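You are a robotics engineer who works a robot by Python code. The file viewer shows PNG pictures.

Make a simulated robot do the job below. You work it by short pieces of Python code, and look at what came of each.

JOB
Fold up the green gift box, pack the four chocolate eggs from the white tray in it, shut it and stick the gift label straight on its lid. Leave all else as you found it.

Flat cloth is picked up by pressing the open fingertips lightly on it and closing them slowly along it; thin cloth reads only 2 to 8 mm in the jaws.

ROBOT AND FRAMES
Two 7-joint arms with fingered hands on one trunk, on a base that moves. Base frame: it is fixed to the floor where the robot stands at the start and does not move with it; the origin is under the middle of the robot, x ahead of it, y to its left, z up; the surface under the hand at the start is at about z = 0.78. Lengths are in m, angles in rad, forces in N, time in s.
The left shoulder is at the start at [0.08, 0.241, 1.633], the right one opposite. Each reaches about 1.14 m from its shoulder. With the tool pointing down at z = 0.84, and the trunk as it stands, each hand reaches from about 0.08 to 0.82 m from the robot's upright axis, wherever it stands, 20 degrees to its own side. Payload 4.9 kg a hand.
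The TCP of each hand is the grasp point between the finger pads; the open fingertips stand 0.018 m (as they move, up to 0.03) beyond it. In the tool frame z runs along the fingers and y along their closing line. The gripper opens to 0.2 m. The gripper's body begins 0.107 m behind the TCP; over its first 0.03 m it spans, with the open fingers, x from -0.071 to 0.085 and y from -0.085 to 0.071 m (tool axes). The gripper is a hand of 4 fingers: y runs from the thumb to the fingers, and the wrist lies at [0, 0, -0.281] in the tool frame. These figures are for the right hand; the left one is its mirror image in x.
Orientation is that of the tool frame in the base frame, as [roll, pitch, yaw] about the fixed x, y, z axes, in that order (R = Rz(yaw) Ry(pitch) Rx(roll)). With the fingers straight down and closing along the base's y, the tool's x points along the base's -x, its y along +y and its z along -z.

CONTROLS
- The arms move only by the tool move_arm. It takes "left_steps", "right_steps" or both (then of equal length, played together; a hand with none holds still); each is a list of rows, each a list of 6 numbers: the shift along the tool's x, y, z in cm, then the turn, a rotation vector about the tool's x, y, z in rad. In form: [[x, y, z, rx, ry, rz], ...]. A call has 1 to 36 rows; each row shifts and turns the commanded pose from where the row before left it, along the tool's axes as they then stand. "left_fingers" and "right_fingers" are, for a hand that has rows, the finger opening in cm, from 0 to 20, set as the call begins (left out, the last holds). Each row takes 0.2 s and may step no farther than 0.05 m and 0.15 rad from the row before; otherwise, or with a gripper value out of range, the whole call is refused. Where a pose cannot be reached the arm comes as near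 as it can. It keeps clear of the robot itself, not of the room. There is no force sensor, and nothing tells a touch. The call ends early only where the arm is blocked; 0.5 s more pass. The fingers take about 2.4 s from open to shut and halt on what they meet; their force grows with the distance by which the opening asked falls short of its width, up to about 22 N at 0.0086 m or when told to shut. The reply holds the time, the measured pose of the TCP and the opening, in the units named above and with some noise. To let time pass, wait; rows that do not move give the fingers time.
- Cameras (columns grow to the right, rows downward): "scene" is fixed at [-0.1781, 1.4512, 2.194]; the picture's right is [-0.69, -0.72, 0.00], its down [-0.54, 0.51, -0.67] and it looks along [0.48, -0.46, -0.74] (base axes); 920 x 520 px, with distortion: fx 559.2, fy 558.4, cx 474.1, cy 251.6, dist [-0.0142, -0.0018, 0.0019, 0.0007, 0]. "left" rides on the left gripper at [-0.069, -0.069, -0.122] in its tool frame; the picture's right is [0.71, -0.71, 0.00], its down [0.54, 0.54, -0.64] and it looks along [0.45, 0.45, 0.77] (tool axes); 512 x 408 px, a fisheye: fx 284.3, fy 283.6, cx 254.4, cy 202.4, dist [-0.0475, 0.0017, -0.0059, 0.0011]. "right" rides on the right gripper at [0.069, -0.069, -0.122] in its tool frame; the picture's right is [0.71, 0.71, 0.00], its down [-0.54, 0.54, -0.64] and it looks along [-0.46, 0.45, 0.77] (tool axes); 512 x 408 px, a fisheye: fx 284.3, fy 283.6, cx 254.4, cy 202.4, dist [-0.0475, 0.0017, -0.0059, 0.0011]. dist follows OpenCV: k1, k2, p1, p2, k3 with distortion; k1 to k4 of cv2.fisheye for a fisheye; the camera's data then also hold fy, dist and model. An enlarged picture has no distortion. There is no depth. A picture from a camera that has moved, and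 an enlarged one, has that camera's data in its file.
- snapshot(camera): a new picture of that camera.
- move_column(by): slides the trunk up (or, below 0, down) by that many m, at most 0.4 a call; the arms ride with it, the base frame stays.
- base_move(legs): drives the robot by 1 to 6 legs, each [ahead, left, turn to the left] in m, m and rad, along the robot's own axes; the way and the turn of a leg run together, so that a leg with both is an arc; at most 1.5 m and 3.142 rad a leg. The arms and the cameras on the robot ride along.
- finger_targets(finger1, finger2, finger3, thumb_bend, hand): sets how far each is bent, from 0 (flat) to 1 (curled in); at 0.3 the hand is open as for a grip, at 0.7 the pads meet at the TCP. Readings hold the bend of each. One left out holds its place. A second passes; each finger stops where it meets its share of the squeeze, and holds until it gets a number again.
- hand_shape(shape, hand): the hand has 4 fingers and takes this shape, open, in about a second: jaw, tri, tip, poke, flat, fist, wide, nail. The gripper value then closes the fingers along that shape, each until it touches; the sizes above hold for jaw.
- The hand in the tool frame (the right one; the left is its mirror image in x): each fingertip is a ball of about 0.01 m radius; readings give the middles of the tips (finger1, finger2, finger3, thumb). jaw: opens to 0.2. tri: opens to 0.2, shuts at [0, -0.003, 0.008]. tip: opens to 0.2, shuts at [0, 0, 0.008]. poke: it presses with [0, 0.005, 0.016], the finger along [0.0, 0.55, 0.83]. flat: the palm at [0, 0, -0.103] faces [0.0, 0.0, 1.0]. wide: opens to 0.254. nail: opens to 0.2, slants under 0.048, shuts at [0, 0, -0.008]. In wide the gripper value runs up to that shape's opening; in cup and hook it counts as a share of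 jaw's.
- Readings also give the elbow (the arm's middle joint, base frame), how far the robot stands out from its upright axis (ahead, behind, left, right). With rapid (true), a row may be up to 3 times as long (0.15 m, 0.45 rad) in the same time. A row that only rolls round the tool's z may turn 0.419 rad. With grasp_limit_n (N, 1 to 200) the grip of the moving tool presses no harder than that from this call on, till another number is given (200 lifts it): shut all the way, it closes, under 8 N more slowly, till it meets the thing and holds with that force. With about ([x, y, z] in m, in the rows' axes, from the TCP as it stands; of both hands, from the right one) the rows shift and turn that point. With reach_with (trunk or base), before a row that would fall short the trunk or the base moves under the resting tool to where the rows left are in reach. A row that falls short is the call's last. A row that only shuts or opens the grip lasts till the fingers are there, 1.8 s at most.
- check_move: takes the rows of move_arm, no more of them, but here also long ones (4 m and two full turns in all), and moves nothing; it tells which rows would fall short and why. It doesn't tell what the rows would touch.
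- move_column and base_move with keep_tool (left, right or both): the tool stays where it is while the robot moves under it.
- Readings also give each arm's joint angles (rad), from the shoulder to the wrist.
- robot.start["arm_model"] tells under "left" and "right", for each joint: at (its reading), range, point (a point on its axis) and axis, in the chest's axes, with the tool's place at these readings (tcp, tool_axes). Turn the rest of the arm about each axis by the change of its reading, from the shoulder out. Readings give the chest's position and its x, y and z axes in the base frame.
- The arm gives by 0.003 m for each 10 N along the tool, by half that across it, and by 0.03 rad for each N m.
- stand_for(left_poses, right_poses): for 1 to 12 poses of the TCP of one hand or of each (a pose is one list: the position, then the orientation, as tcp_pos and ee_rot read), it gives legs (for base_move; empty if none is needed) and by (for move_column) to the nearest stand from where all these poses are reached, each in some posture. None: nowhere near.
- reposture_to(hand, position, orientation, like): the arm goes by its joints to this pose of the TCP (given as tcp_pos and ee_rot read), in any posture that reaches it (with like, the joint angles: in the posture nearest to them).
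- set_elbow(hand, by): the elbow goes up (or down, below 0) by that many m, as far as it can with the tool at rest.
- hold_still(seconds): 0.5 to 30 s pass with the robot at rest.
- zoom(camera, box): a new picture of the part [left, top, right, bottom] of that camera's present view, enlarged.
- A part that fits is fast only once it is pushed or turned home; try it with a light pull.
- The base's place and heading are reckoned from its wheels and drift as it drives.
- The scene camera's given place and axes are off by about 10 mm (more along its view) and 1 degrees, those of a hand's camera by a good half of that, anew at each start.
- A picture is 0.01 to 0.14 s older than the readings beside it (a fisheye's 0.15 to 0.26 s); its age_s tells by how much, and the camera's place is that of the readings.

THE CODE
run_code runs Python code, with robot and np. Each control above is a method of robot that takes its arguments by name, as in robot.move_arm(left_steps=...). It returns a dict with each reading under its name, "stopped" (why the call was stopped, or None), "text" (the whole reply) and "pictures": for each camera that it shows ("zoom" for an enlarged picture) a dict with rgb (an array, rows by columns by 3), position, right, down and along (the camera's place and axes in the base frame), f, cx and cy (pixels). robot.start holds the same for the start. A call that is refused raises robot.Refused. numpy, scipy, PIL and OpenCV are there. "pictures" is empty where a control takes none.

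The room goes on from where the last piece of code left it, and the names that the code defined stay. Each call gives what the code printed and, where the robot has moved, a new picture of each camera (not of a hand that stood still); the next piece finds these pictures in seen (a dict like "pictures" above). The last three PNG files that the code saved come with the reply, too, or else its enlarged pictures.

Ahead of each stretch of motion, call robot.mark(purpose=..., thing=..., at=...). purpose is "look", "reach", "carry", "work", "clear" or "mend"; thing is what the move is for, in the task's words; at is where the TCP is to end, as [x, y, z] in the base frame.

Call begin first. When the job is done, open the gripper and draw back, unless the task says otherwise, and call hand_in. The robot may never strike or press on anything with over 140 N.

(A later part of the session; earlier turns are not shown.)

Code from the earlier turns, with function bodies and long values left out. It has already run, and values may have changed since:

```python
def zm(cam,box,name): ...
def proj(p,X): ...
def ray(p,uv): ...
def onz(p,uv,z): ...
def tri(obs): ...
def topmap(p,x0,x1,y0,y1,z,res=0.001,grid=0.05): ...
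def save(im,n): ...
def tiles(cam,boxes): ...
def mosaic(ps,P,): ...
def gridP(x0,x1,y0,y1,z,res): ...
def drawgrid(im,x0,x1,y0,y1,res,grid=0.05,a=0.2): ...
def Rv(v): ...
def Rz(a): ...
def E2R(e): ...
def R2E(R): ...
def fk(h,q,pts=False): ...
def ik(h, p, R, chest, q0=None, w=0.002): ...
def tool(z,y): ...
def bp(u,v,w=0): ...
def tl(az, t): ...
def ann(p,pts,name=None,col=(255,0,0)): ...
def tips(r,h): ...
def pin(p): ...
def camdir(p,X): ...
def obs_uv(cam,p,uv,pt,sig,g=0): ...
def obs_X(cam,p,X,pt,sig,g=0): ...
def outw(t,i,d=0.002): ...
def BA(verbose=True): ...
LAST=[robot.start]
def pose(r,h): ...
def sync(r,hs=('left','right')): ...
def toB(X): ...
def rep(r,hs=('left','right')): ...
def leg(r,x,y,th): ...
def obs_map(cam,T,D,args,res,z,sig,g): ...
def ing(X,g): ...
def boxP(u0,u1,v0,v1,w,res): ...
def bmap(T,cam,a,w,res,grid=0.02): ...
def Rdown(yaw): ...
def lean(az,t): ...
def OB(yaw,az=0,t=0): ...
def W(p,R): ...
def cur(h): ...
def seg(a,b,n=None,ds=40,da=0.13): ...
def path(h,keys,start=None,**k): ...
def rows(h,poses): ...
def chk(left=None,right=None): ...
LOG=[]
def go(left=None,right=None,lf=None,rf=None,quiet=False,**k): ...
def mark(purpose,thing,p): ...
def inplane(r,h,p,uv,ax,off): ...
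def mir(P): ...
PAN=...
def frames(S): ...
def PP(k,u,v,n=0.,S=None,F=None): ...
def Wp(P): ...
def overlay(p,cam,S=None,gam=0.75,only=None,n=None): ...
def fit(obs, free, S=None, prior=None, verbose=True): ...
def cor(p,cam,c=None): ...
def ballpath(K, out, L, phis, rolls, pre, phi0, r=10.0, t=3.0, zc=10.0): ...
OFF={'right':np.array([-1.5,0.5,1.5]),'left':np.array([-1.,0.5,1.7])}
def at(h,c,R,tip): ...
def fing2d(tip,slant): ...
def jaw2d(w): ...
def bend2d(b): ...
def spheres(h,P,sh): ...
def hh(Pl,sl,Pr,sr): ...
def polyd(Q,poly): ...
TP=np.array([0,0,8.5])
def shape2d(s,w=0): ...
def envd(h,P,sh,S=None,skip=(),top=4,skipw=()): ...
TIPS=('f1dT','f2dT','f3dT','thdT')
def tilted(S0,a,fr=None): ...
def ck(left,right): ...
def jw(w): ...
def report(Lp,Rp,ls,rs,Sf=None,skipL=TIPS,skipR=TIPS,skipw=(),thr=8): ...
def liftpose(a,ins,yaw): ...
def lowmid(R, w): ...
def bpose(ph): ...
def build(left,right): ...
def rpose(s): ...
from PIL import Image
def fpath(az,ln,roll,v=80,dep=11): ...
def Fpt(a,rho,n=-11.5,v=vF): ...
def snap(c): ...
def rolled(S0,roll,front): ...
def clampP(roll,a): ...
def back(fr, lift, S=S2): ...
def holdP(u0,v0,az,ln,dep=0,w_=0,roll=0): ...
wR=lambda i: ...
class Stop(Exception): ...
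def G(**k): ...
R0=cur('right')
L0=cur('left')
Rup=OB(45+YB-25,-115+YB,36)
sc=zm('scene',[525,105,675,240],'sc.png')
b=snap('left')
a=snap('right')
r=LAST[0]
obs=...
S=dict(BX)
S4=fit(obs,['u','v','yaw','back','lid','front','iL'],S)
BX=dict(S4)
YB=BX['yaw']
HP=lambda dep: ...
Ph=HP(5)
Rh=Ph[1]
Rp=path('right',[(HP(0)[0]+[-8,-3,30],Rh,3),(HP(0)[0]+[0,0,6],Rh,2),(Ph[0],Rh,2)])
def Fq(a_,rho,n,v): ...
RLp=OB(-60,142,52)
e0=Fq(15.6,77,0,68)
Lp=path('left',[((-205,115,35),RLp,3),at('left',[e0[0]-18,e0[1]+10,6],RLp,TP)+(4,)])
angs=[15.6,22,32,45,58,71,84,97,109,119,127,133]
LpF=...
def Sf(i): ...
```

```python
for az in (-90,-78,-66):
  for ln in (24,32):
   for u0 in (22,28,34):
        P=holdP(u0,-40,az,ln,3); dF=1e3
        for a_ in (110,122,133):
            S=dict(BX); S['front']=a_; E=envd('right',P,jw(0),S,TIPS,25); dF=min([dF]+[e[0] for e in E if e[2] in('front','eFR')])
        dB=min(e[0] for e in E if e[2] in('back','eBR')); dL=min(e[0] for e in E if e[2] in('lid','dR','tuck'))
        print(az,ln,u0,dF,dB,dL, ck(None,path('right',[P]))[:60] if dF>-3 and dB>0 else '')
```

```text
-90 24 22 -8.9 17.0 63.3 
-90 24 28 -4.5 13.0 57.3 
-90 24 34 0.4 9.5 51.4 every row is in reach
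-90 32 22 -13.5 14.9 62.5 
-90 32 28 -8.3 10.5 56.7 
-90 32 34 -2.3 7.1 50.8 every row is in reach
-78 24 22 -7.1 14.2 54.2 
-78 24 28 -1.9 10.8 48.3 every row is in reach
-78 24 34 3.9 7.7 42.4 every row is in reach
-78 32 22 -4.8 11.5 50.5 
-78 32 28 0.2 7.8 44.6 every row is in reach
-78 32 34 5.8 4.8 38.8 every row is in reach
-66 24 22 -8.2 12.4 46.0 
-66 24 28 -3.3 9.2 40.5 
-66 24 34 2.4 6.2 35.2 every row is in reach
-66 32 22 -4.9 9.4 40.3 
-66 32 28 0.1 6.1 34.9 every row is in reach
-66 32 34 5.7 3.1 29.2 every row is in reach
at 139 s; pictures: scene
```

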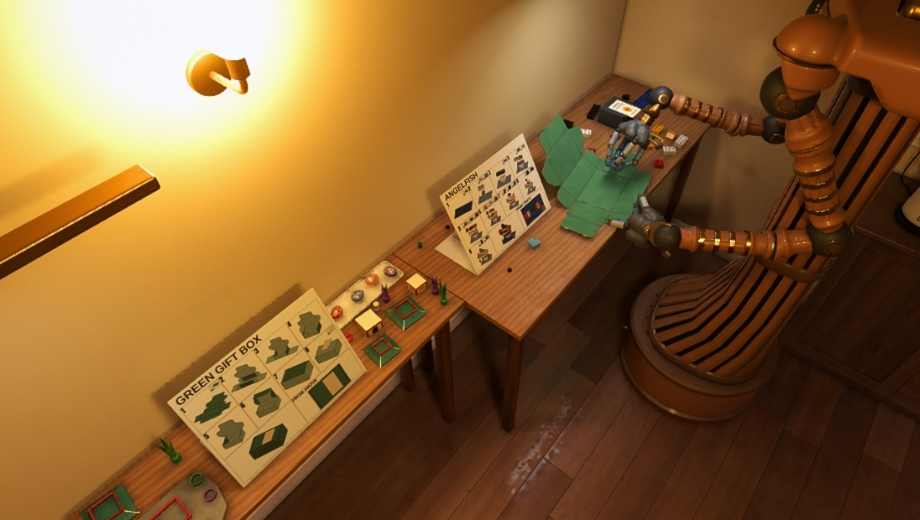

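```python
HP=lambda dep: holdP(28,-40,-78,32,dep)
Ph=HP(5.5); Rh=Ph[1]
Rp=path('right',[(HP(0)[0]+[-6,-3,30],Rh,4),(HP(0)[0]+[0,0,7],Rh,2),(Ph[0],Rh,3)])
Lp=path('left',[((-205,115,35),RLp,4),at('left',[e0[0]-18,e0[1]+10,6],RLp,TP)+(4,)])
t=ck(Lp+LpF,Rp); print(t,len(Rp))
mark('reach','base and front wall of the gift box',Ph[0])
r=G(left=Lp,right=Rp)
sc=zm('scene',[525,105,675,240],'sc.png')
Image.fromarray(overlay(sc,'scene',BX)).save('o1.png')
b=snap('left'); Image.fromarray(overlay(b,'left',BX,gam=0.5)).resize((1024,816)).save('o3.png')
```

```text
every row is in reach 9
t 142.4 stopped None base [0.1673, -0.1553, 0.238] chest z 1.474
  left tcpB [-185.6   72.9   11.2] err [ 1.4 -0.3 -0. ] [-1. -3.  1.] w 0.0 poke [0.75, 0.75, 0.75, 0.82]
    tipsB [[-235.3, 72.0, 24.7], [-201.5, 69.7, 60.1], [-183.6, 111.7, 44.7], [-180.8, 69.9, 5.9]] q [0.105, -0.737, -0.051, 2.03, 0.85, -0.744, -1.613]
  right tcpB [ 11.7 -33.9  25.5] err [-0.7 -0.3  6.5] [2. 2. 0.] w 0.0 wide [0.7, 0.68, 0.7, 0.7]
    tipsB [[4.4, -25.2, 22.1], [16.1, -19.9, 21.2], [16.9, -31.6, 15.2], [5.3, -37.1, 14.5]] q [-0.984, 0.307, 1.072, 1.494, 0.269, -1.824, -1.065]
at 142 s; pictures: scene, right, left, sc.png, o1.png, o3.png
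```

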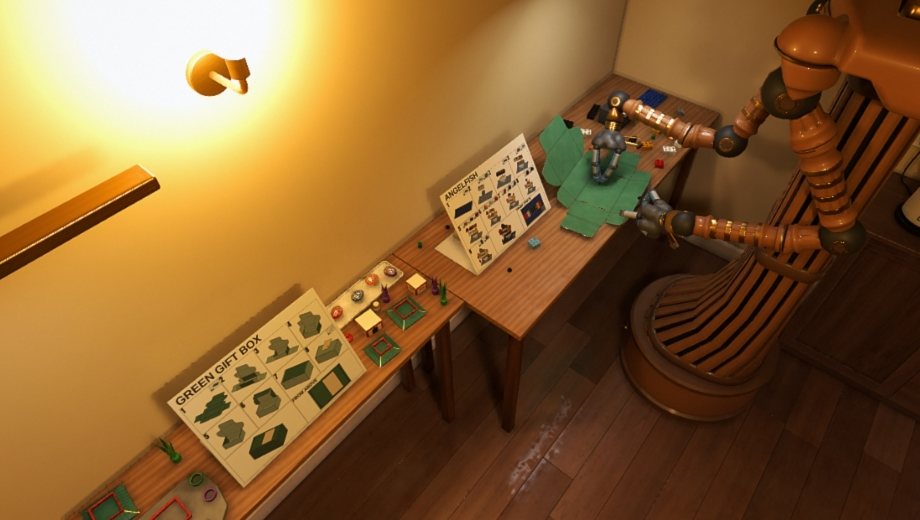

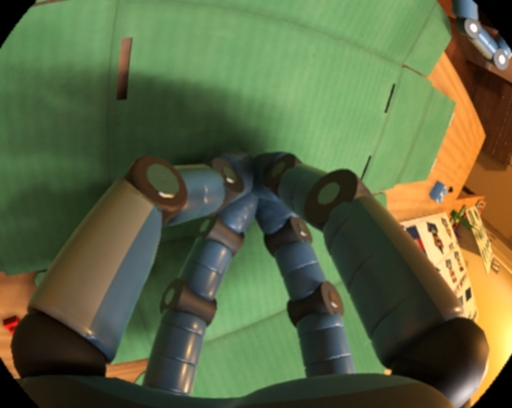

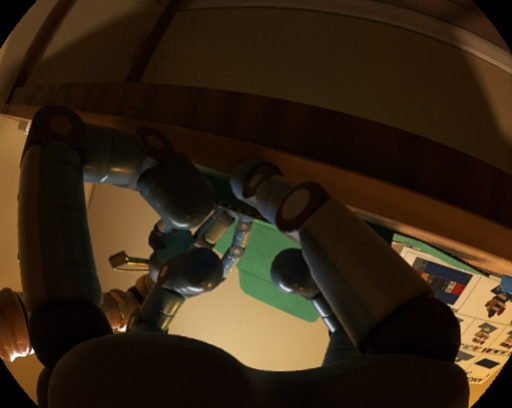

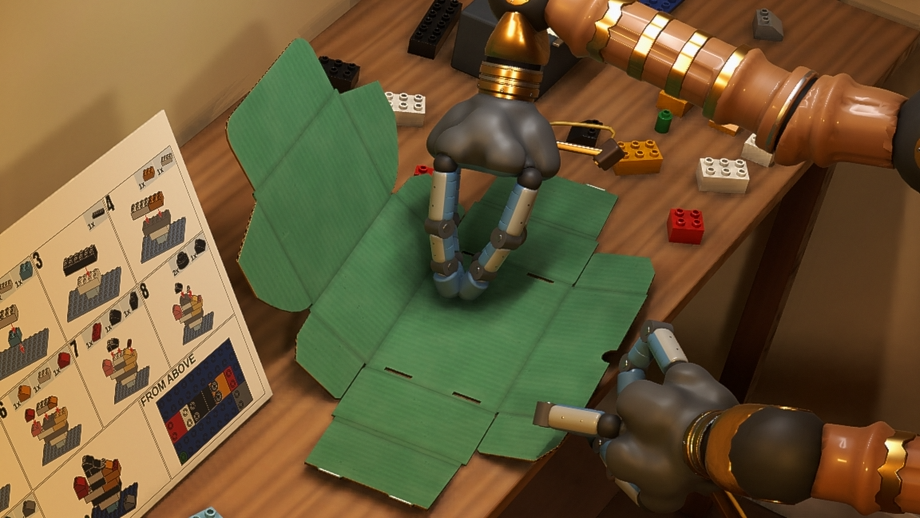

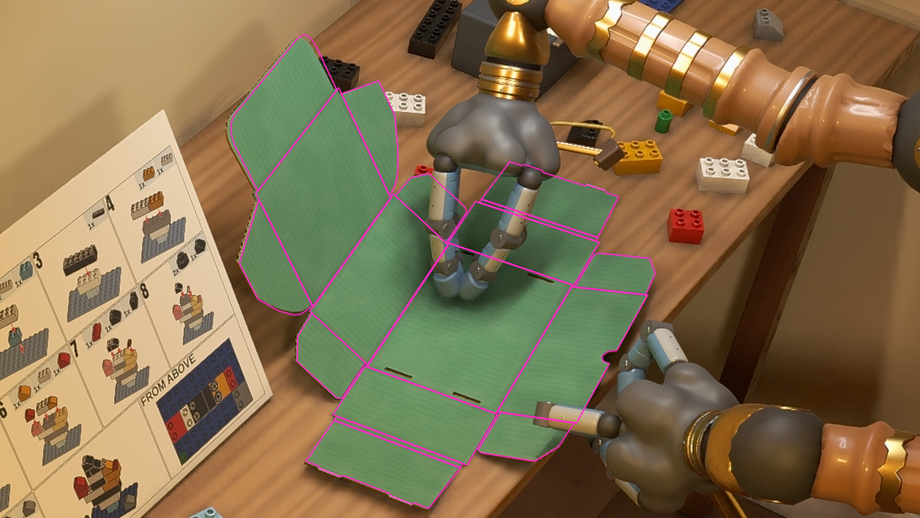

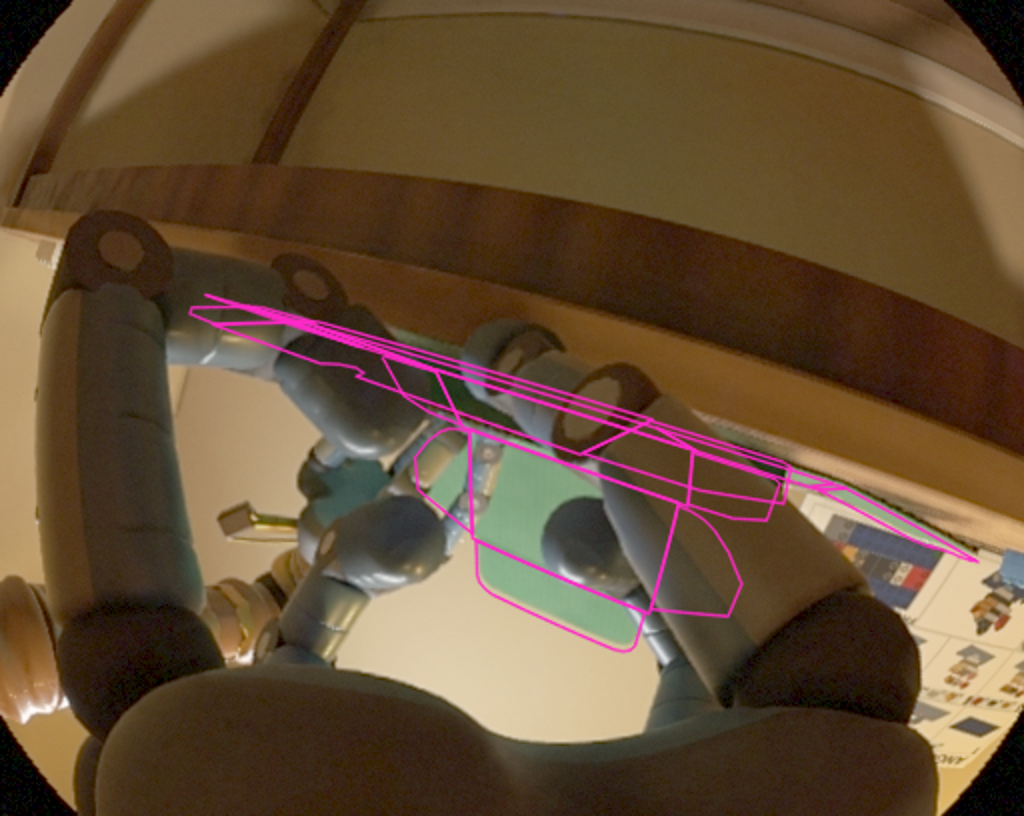

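```python
mark('work','front wall of the gift box',LpF[-1][0])
r=G(left=LpF[:6]); rep(r,['right']); print(r['left_fingertips'])
def look(S,cams=('left',),box=[525,105,675,240],gam=0.6):
    global sc,a,b
    sc=zm('scene',box,'sc.png'); Image.fromarray(overlay(sc,'scene',S)).save('o1.png')
    if 'left' in cams: b=snap('left'); Image.fromarray(overlay(b,'left',S,gam=gam)).resize((1024,816)).save('o3.png')
    if 'right' in cams: a=snap('right'); Image.fromarray(overlay(a,'right',S,gam=gam)).resize((1024,816)).save('o2.png')
look(Sf(5),('right',))
```

```text
t 144.1 stopped None base [0.1673, -0.1552, 0.238] chest z 1.4744
  left tcpB [-122.5   67.    60.1] err [ 0.5  0.1 -1.2] [-3.  2.  3.] w 0.0 poke [0.75, 0.75, 0.75, 0.79]
    tipsB [[-172.1, 66.1, 73.8], [-138.1, 63.8, 109.1], [-120.4, 105.8, 93.5], [-116.7, 64.9, 52.7]] q [0.098, -0.628, -0.082, 2.114, 0.682, -0.859, -1.386]
t 144.1 stopped None base [0.1673, -0.1552, 0.238] chest z 1.4744
  right tcpB [ 13.1 -34.   27.3] err [ 0.7 -0.4  8.3] [-1. -3. -1.] w 0.0 wide [0.7, 0.68, 0.7, 0.7]
    tipsB [[6.3, -25.2, 23.9], [17.5, -20.1, 22.9], [18.3, -31.8, 17.0], [6.8, -37.3, 16.3]] q [-0.984, 0.307, 1.072, 1.494, 0.269, -1.82, -1.065]
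[[-0.0338, -0.0004, -0.0388], [0.0007, 0.0344, -0.0383], [0.0343, -0.0001, -0.0381], [0.001, -0.0028, 0.0092]]
at 144 s; pictures: scene, left, sc.png, o1.png, o2.png
```

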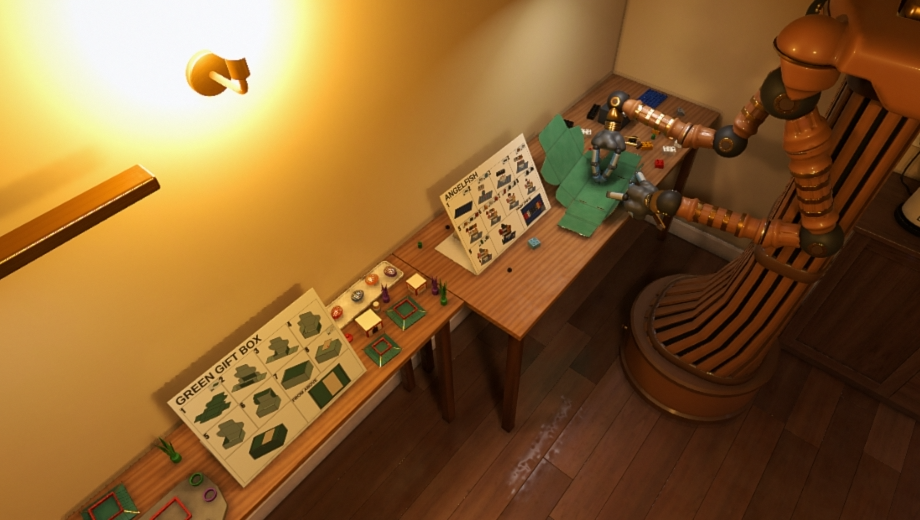

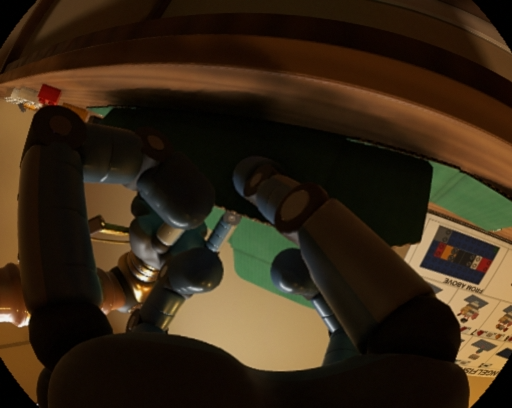

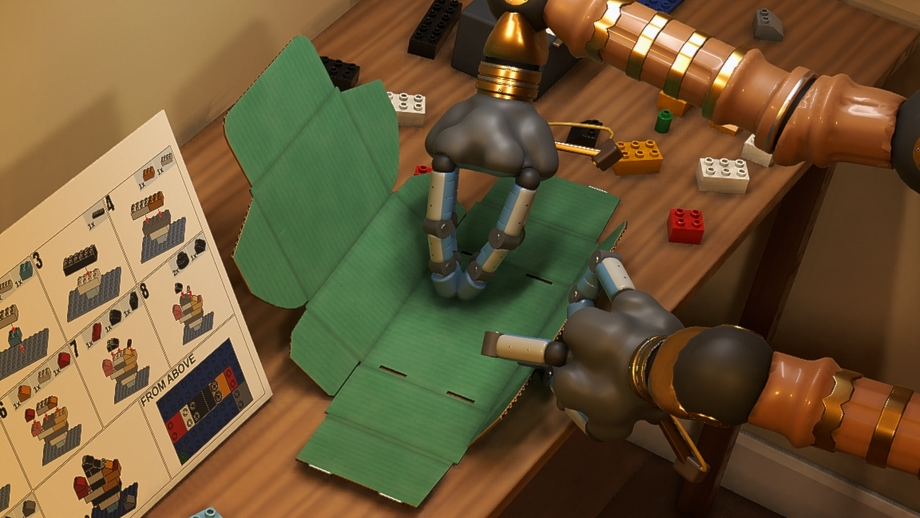

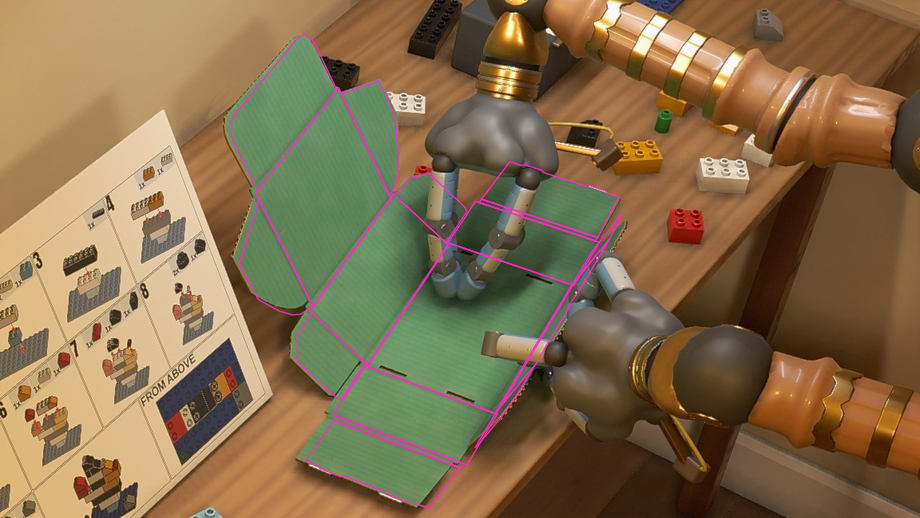

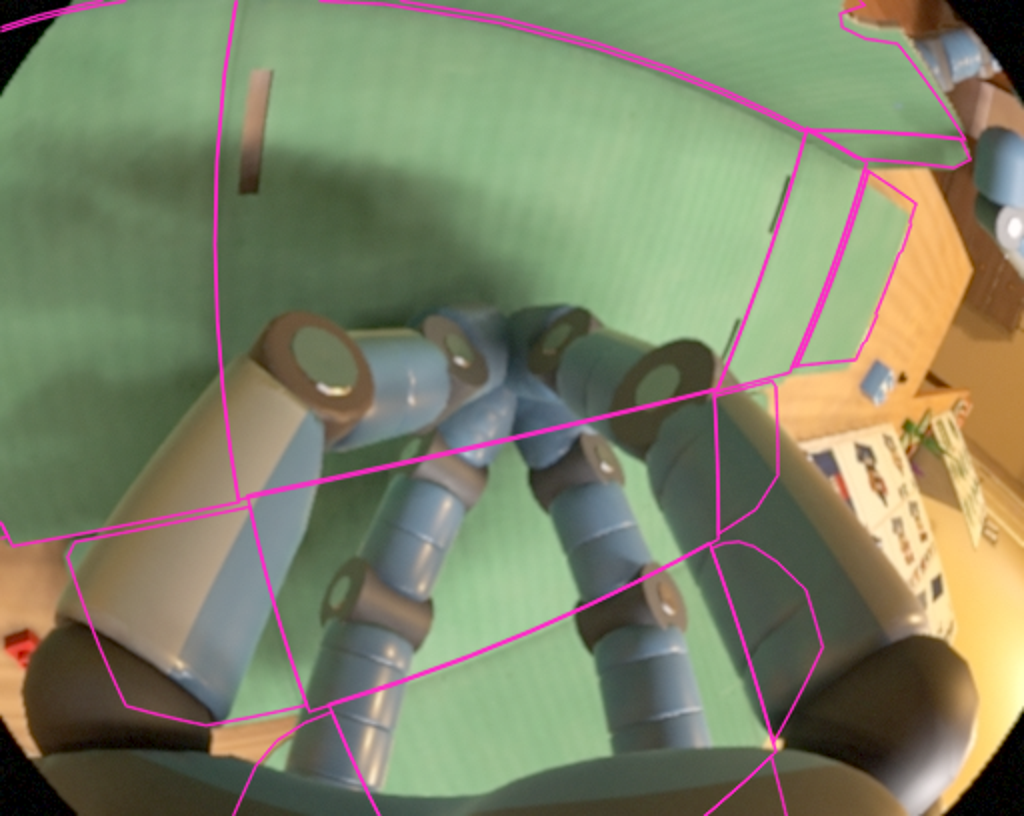

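```python
BX['u']+=1.5; BX['yaw']-=0.8
angs2=[82,94,106,117,126,133]
LpF2=[at('left',Fq(a_,np.interp(a_,[71,133],[61,54]),-12+np.interp(a_,[60,133],[3,5]),np.interp(a_,[71,110],[68,50])),RLp,TP) for a_ in angs2]
t=ck(LpF2,None); print(t)
if t.startswith('every'):
    r=G(left=LpF2+[LpF2[-1]]*8); rep(r,['right']); print(r['left_fingertips'])
    S=dict(BX); S['front']=132; look(S,('right',))
```

```text
every row is in reach
t 147.4 stopped None base [0.1674, -0.1553, 0.238] chest z 1.4742
  left tcpB [-56.6  53.2  53.1] err [ 3.3 -0.9  2.1] [-5. -2. -2.] w 0.0 poke [0.75, 0.75, 0.75, 0.81]
    tipsB [[-106.3, 52.6, 66.6], [-72.4, 50.3, 102.0], [-54.5, 92.1, 86.4], [-51.8, 49.7, 50.0]] q [0.108, -0.476, -0.131, 2.012, 0.627, -0.871, -1.309]
t 147.4 stopped None base [0.1674, -0.1553, 0.238] chest z 1.4742
  right tcpB [ 13.6 -33.8  27.1] err [ 1.2 -0.2  8.1] [ 3. -5. -2.] w 0.0 wide [0.7, 0.67, 0.7, 0.7]
    tipsB [[6.8, -25.0, 23.7], [18.1, -19.9, 22.8], [18.9, -31.6, 16.8], [8.1, -36.2, 17.3]] q [-0.986, 0.307, 1.072, 1.494, 0.271, -1.819, -1.066]
[[-0.0338, -0.0004, -0.0388], [0.0007, 0.0344, -0.0383], [0.0343, -0.0001, -0.0381], [0.0006, 0.0011, 0.0066]]
at 147 s; pictures: scene, left, sc.png, o1.png, o2.png
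```

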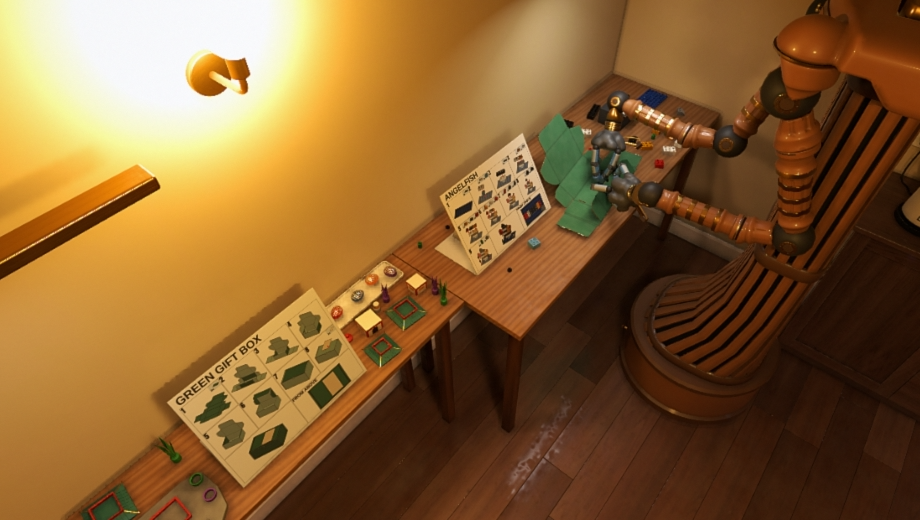

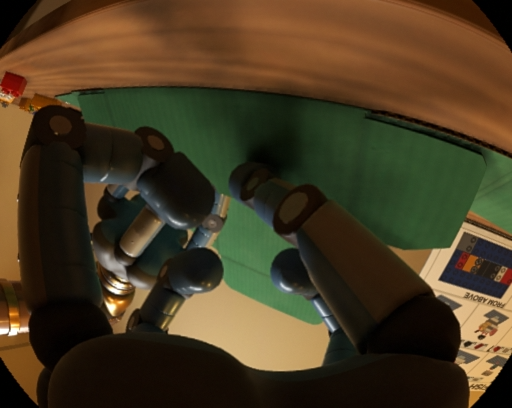

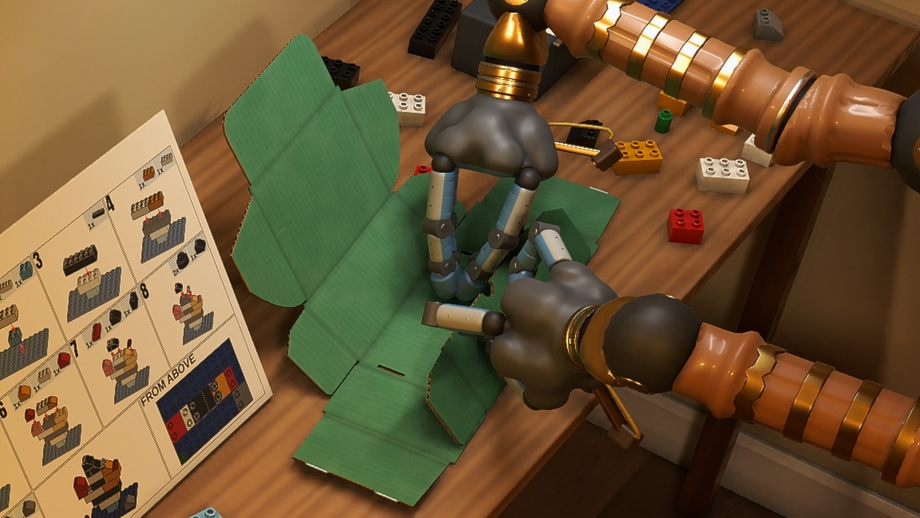

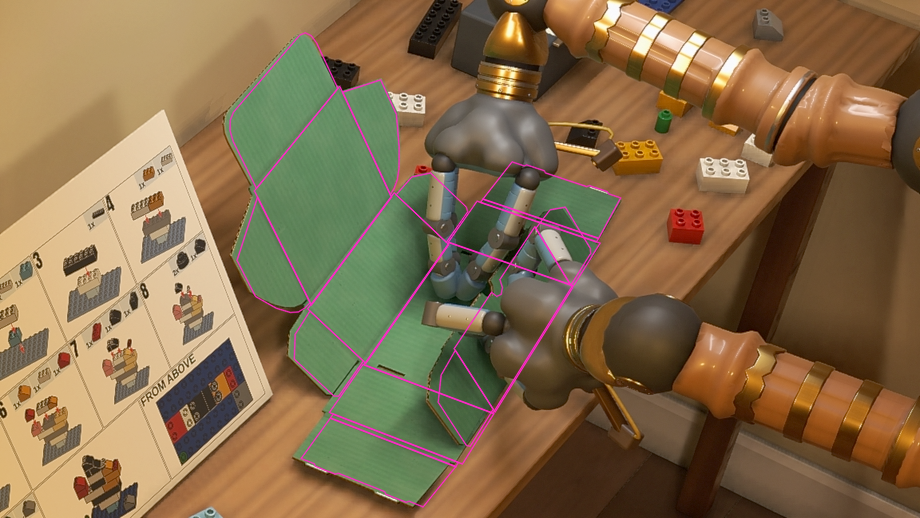

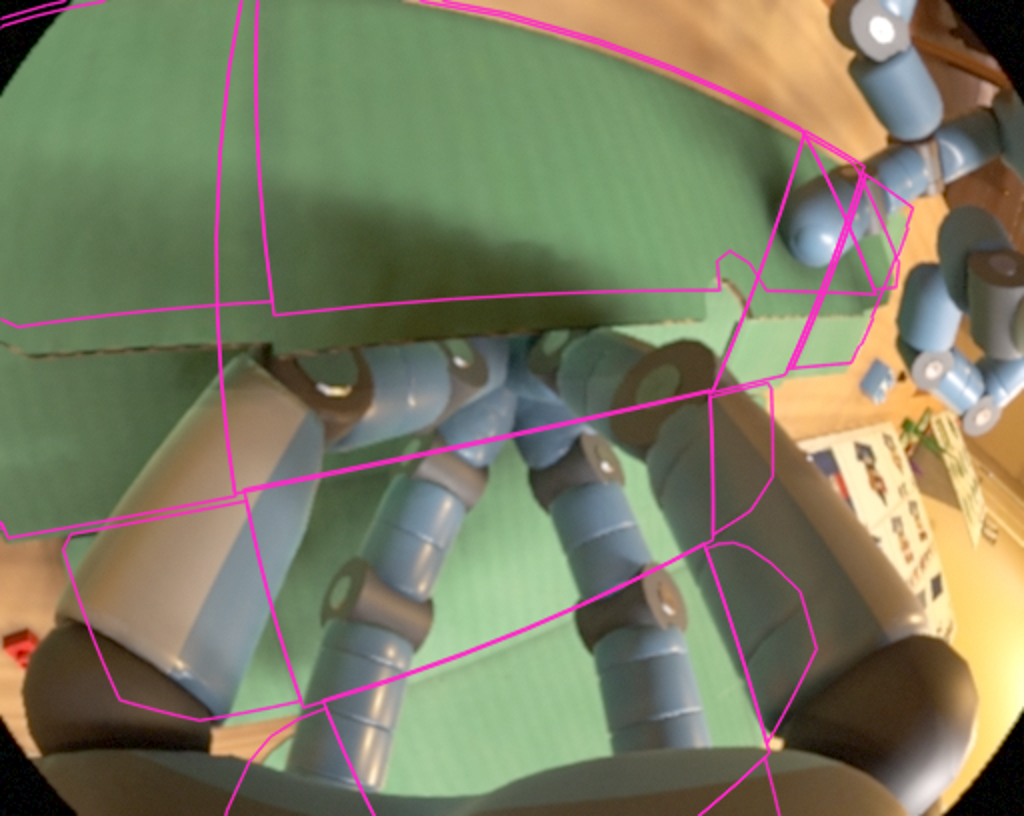

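```python
obs=[('scene',sc,(391,369),'base',(35,102,1.5)),('scene',sc,(293,459),'iL',(60.5,269,1.5)),('scene',sc,(416,505),'iL',(-60.5,269,1.5)),('scene',sc,(322,410),'oL',(67.5,186.5,1.5)),
('scene',sc,(288,357),'eBL',(126,167,0)),('scene',sc,(381,79),'dR',(243,-166.5,0)),('scene',sc,(620,197),'iR',(-60.5,-269,1.5)),
('scene',sc,(427,398),'eFL',(-126,167,0)),('scene',sc,(462,445),'eFL',(-70,165,0)),
('right',a,(272/2,345/2),'front',(-143.5,-105,-1.5)),('right',a,(705/2,320/2),'front',(-143.5,-11,-1.5))]
S=dict(BX); S['front']=135
S5=fit(obs,['u','v','yaw','front','back','lid','iL'],S)
R_,t_=frames(S5)['front']; print((toB(tips(LOG[-1],'left'))[3]*1000-t_)@R_)
```

```text
{'u': -12.3, 'v': 2.2, 'yaw': 3.1, 'front': 134.6, 'back': 29.0, 'lid': 30.7, 'iL': 6.4} res [0.5 1.6 1.9 1.5 1.1 0.9 1.2 2.4 0.7 0.6 2.2]
[-121.85375602   49.56153472  -12.97308519]
at 147 s; pictures: none, as the robot has not moved
```

```python
BX=dict(S5); YB=BX['yaw']
r=robot.hold_still(seconds=4.0)
Lp=[at('left',Fq(a_,56,-14,52+k*4),RLp,TP) for k,a_ in enumerate((118,100,82,64))]
Lp+=path('left',[((-165,110,95),OB(-54,128,52)),((-140,215,150),OB(-44,100,48))],start=Lp[-1])
S=dict(BX); S['front']=70
print(envd('left',Lp[-1],jw(254),S,()), ck(Lp,None))
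mark('clear','front wall of the gift box',Lp[-1][0])
r=G(left=Lp)
look(S,('left','right'))
```

```text
[(77.4, 'f3dT', 'iL'), (85.7, 'f3dT', 'table'), (123.8, 'f3d', 'BRICK'), (126.1, 'f3dT', 'sL')] every row is in reach
t 154.1 stopped None base [0.1673, -0.1553, 0.238] chest z 1.4739
  left tcpB [-137.6  214.4  150.6] err [ 2.4 -0.6  0.6] [-2. -0.  2.] w 0.0 poke [0.75, 0.75, 0.75, 0.81]
    tipsB [[-167.6, 225.1, 191.1], [-118.9, 228.1, 196.6], [-117.7, 260.5, 161.0], [-137.0, 208.8, 145.4]] q [0.023, -0.216, 0.473, 2.079, 0.998, -1.984, -0.888]
at 154 s; pictures: scene, left, o1.png, o3.png, o2.png
```

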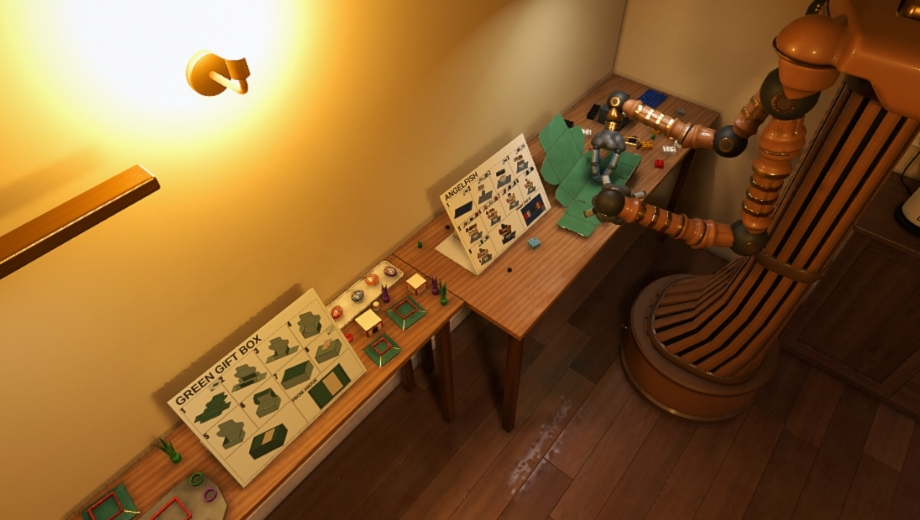

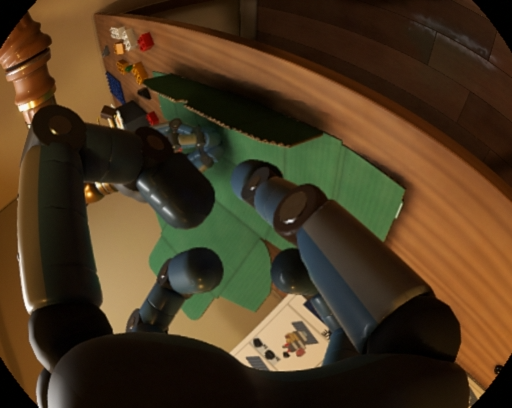

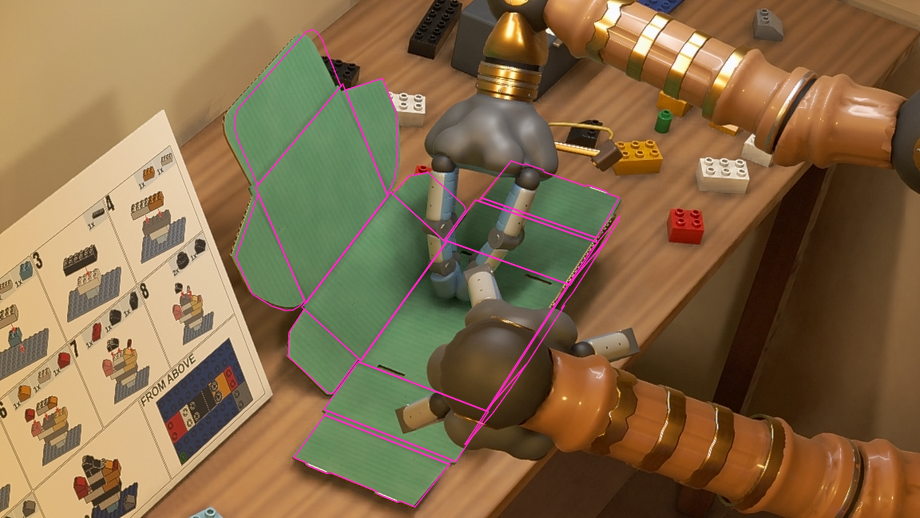

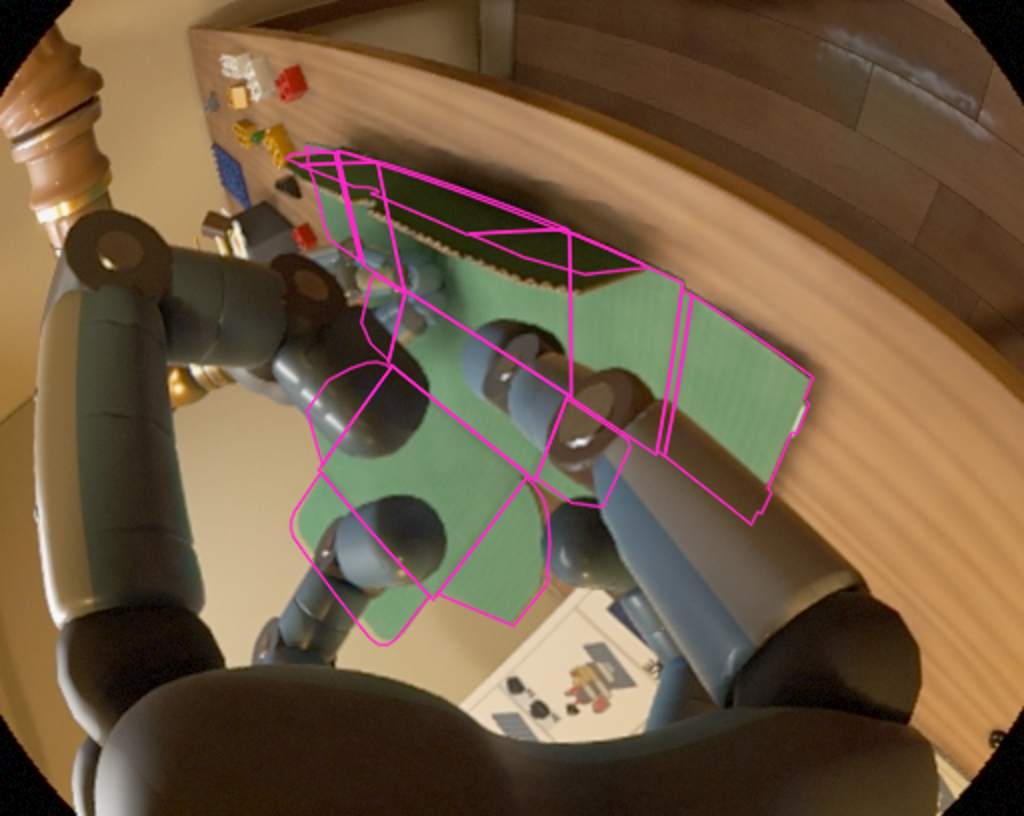

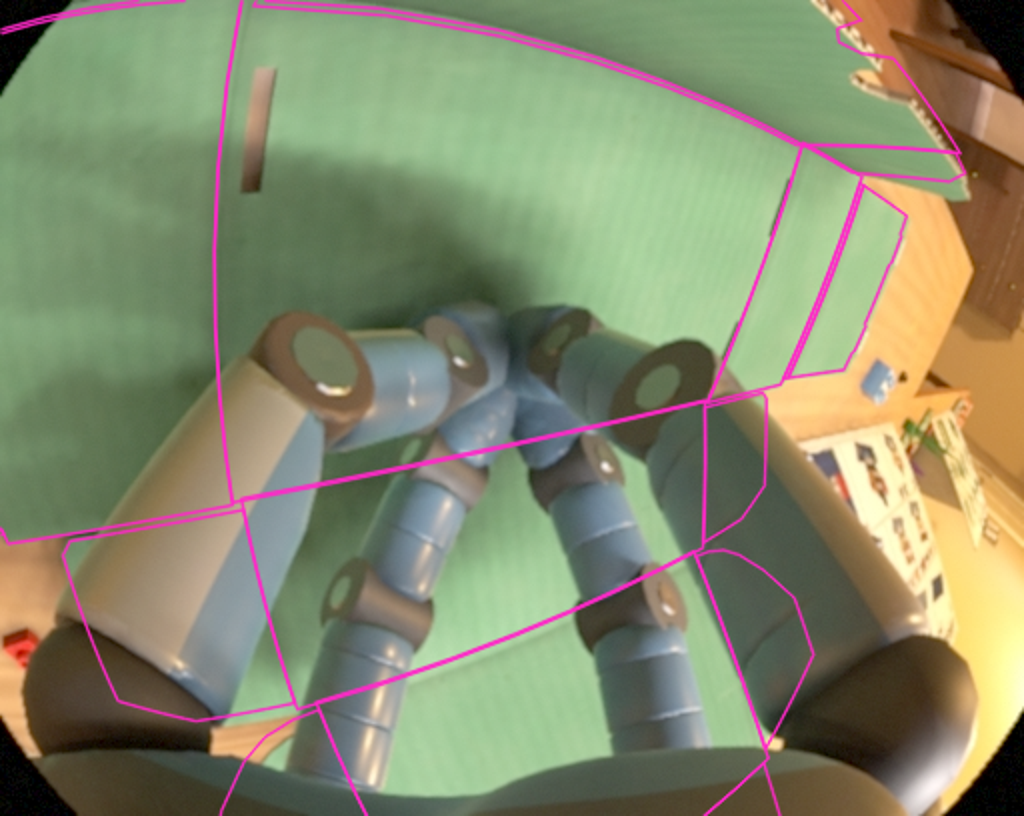

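```python
obs=[('left',b,(576/2,293/2),'eFL',(-126,167,0)),('left',b,(646/2,268/2),'eFL',(-70,165,0)),('left',b,(812/2,378/2),'iL',(-60.5,269,1.5)),('left',b,(752/2,523/2),'iL',(60.5,269,1.5)),('left',b,(684/2,282/2),'oL',(-67.5,186.5,1.5)),
('right',a,(968/2,199/2),'eFL',(-70,165,0)),('right',a,(256/2,130/2),'base',(-35,-102,1.5)),('scene',sc,(391,369),'base',(35,102,1.5)),('scene',sc,(620,197),'iR',(-60.5,-269,1.5)),
('scene',sc,(288,357),'eBL',(126,167,0)),('scene',sc,(381,79),'dR',(243,-166.5,0)),('left',b,(512/2,624/2),'dL',(243,166.5,0)),('scene',sc,(231,255),'dL',(243,166.5,0))]
obs.pop(5)
S6=fit(obs,['u','v','yaw','front','back','lid','iL'],S)
BX=dict(S6); YB=BX['yaw']
z=zm('left',[180,60,440,280],'z.png'); Image.fromarray(overlay(z,'left',BX,gam=0.55)).save('z.png')
```

```text
{'u': -13.1, 'v': 2.2, 'yaw': 2.8, 'front': 77.9, 'back': 30.2, 'lid': 27.5, 'iL': 5.8} res [2.  0.4 0.8 0.9 1.  1.8 0.6 1.1 1.  1.2 1.3 1.5]
at 154 s; pictures: z.png
```

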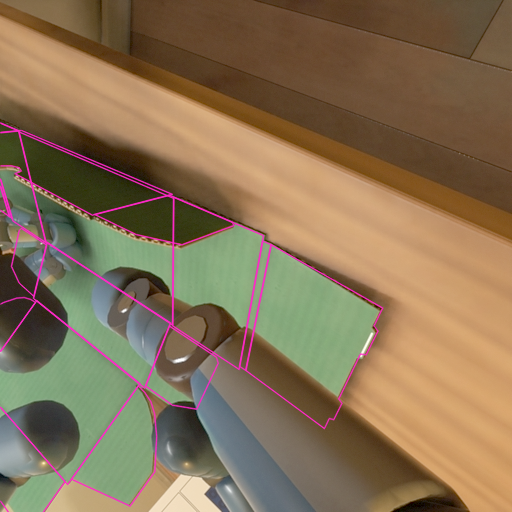

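```python
def near(h,P,sh,S,panels):
    a_,ra,na=spheres(h,P,sh); F=frames(S); best=(1e9,)
    for k in panels:
        R,t=F[k]; Q=(a_-t)@R; d=np.hypot(polyd(Q[:,:2],PAN[k][3]),np.maximum(np.abs(Q[:,2])-1.5,0))-ra; i=d.argmin()
        if d[i]<best[0]: best=(round(float(d[i]),1),na[i],k,Q[i].round(0))
    return best
for az,ln in ((-78,32),(-70,28),(-60,28)):
  for u0 in (-20,-26,-32,-38):
    P=holdP(u0,30,az,ln,-7); print(az,ln,u0,near('right',P,jw(0),BX,['front','eFR']))
```

```text
-78 32 -20 (16.3, 'f1p', 'front', array([-151.,   28.,   30.]))
-78 32 -26 (11.1, 'f1p', 'front', array([-152.,   28.,   25.]))
-78 32 -32 (5.5, 'f1m', 'front', array([-144.,   31.,   19.]))
-78 32 -38 (-0.2, 'f1m', 'front', array([-145.,   31.,   13.]))
-70 28 -20 (15.2, 'f1p', 'front', array([-150.,   28.,   29.]))
-70 28 -26 (9.9, 'f1p', 'front', array([-151.,   28.,   23.]))
-70 28 -32 (4.2, 'f1m', 'front', array([-143.,   30.,   18.]))
-70 28 -38 (-1.6, 'f1m', 'front', array([-135.,   33.,   12.]))
-60 28 -20 (15.1, 'f1m', 'front', array([-113.,   33.,   29.]))
-60 28 -26 (9.2, 'f1m', 'front', array([-114.,   33.,   23.]))
-60 28 -32 (3.3, 'f1m', 'front', array([-115.,   33.,   17.]))
-60 28 -38 (-2.5, 'f1m', 'front', array([-117.,   33.,   11.]))
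at 154 s; pictures: none, as the robot has not moved
```

```python
Pd=holdP(-30,16,-62,28,-9); Rd=Pd[1]
Pe=(Pd[0]+[-68,0,0],Rd)
Rp=path('right',[(HP(-8)[0],Rh,1),Pd+(4,),Pe+(6,),(Pe[0]+[20,-20,35],Rd,2),((-80,-130,130),OB(58,-75,45)),((-10,-225,150),OB(62,-76,56))])
Sx=dict(BX); Sx['u']-=63; Sx['yaw']=6
report(None,Rp,jw(200),jw(0),lambda i: BX if i<6 else Sx,skipR=(),thr=4,skipw=('base',))
L0=cur('left'); Lp=path('left',[((-100,235,105),OB(-45+6,96,48),14)])
print(ck(Lp,Rp),len(Rp)); print([round(hh(Lp[min(i,13)],jw(254-i*14),Rp[i],jw(0))[0]) for i in range(len(Rp))])
```

```text
5 [('R', -5.2, 'f1m', 'front')]
10 [('R', 2.1, 'f1m', 'front')]
rows 20
every row is in reach 20
[213, 193, 173, 154, 133, 132, 132, 133, 136, 138, 142, 149, 160, 201, 238, 277, 315, 352, 390, 430]
at 154 s; pictures: scene
```

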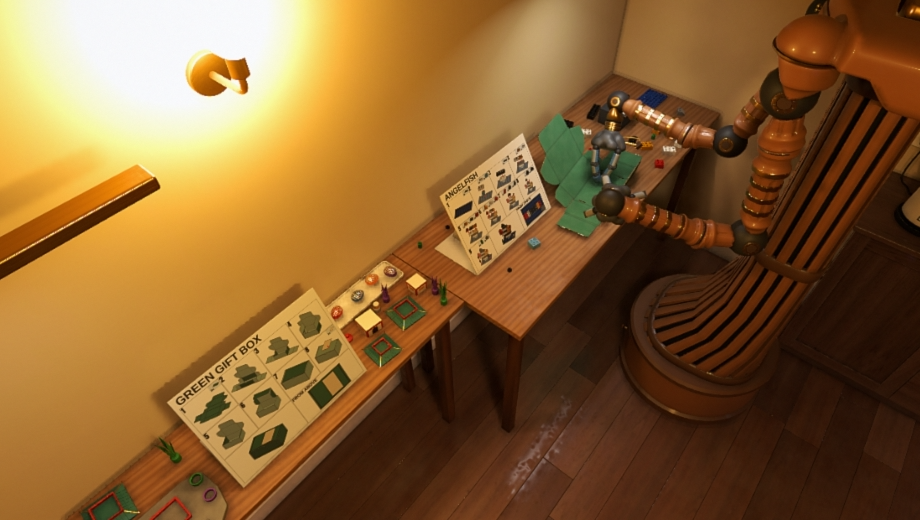

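```python
Pd=holdP(-30,38,-62,28,-9); Rd=Pd[1]
Pe=(Pd[0]+[-68,0,0],Rd)
Rp=path('right',[(HP(-8)[0],Rh,1),Pd+(4,),Pe+(6,),(Pe[0]+[20,-20,35],Rd,2),((-80,-120,130),OB(58,-75,45)),((-10,-225,150),OB(62,-76,56))])
t=ck(Lp,Rp); print(t)
mark('reach','left side wall of the gift box (to hold the blank)',Lp[-1][0])
r=robot.hand_shape(shape='wide',hand='left')
t=ck(Lp,Rp); print(t)
if t.startswith('every'):
    mark('work','gift box blank (slide it to the table edge)',Pe[0])
    r=G(left=Lp,right=Rp,lf=7.0)
    look(Sx,('left','right'))
```

```text
every row is in reach
every row is in reach
t 162.0 stopped None base [0.1674, -0.1552, 0.238] chest z 1.4744
  left tcpB [-96.5 232.5 104.2] err [ 3.5 -2.5 -0.8] [-1. -1.  2.] w 0.0694 wide [0.56, 0.56, 0.56, 0.56]
    tipsB [[-125.1, 201.9, 122.1], [-63.3, 209.0, 121.8], [-66.3, 251.0, 74.7], [-129.5, 243.5, 75.8]] q [0.017, -0.091, 0.499, 1.859, 0.902, -2.007, -0.904]
  right tcpB [ -13.2 -225.   148.9] err [-3.2 -0.  -1.1] [-3. -3.  0.] w 0.0 wide [0.7, 0.68, 0.7, 0.7]
    tipsB [[-21.3, -217.0, 148.4], [-8.6, -209.3, 149.0], [-8.9, -219.2, 140.3], [-21.7, -224.4, 136.8]] q [-1.838, -0.525, 1.751, 1.557, 1.494, -1.724, -0.852]
at 162 s; pictures: scene, right, left, o1.png, o3.png, o2.png
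```

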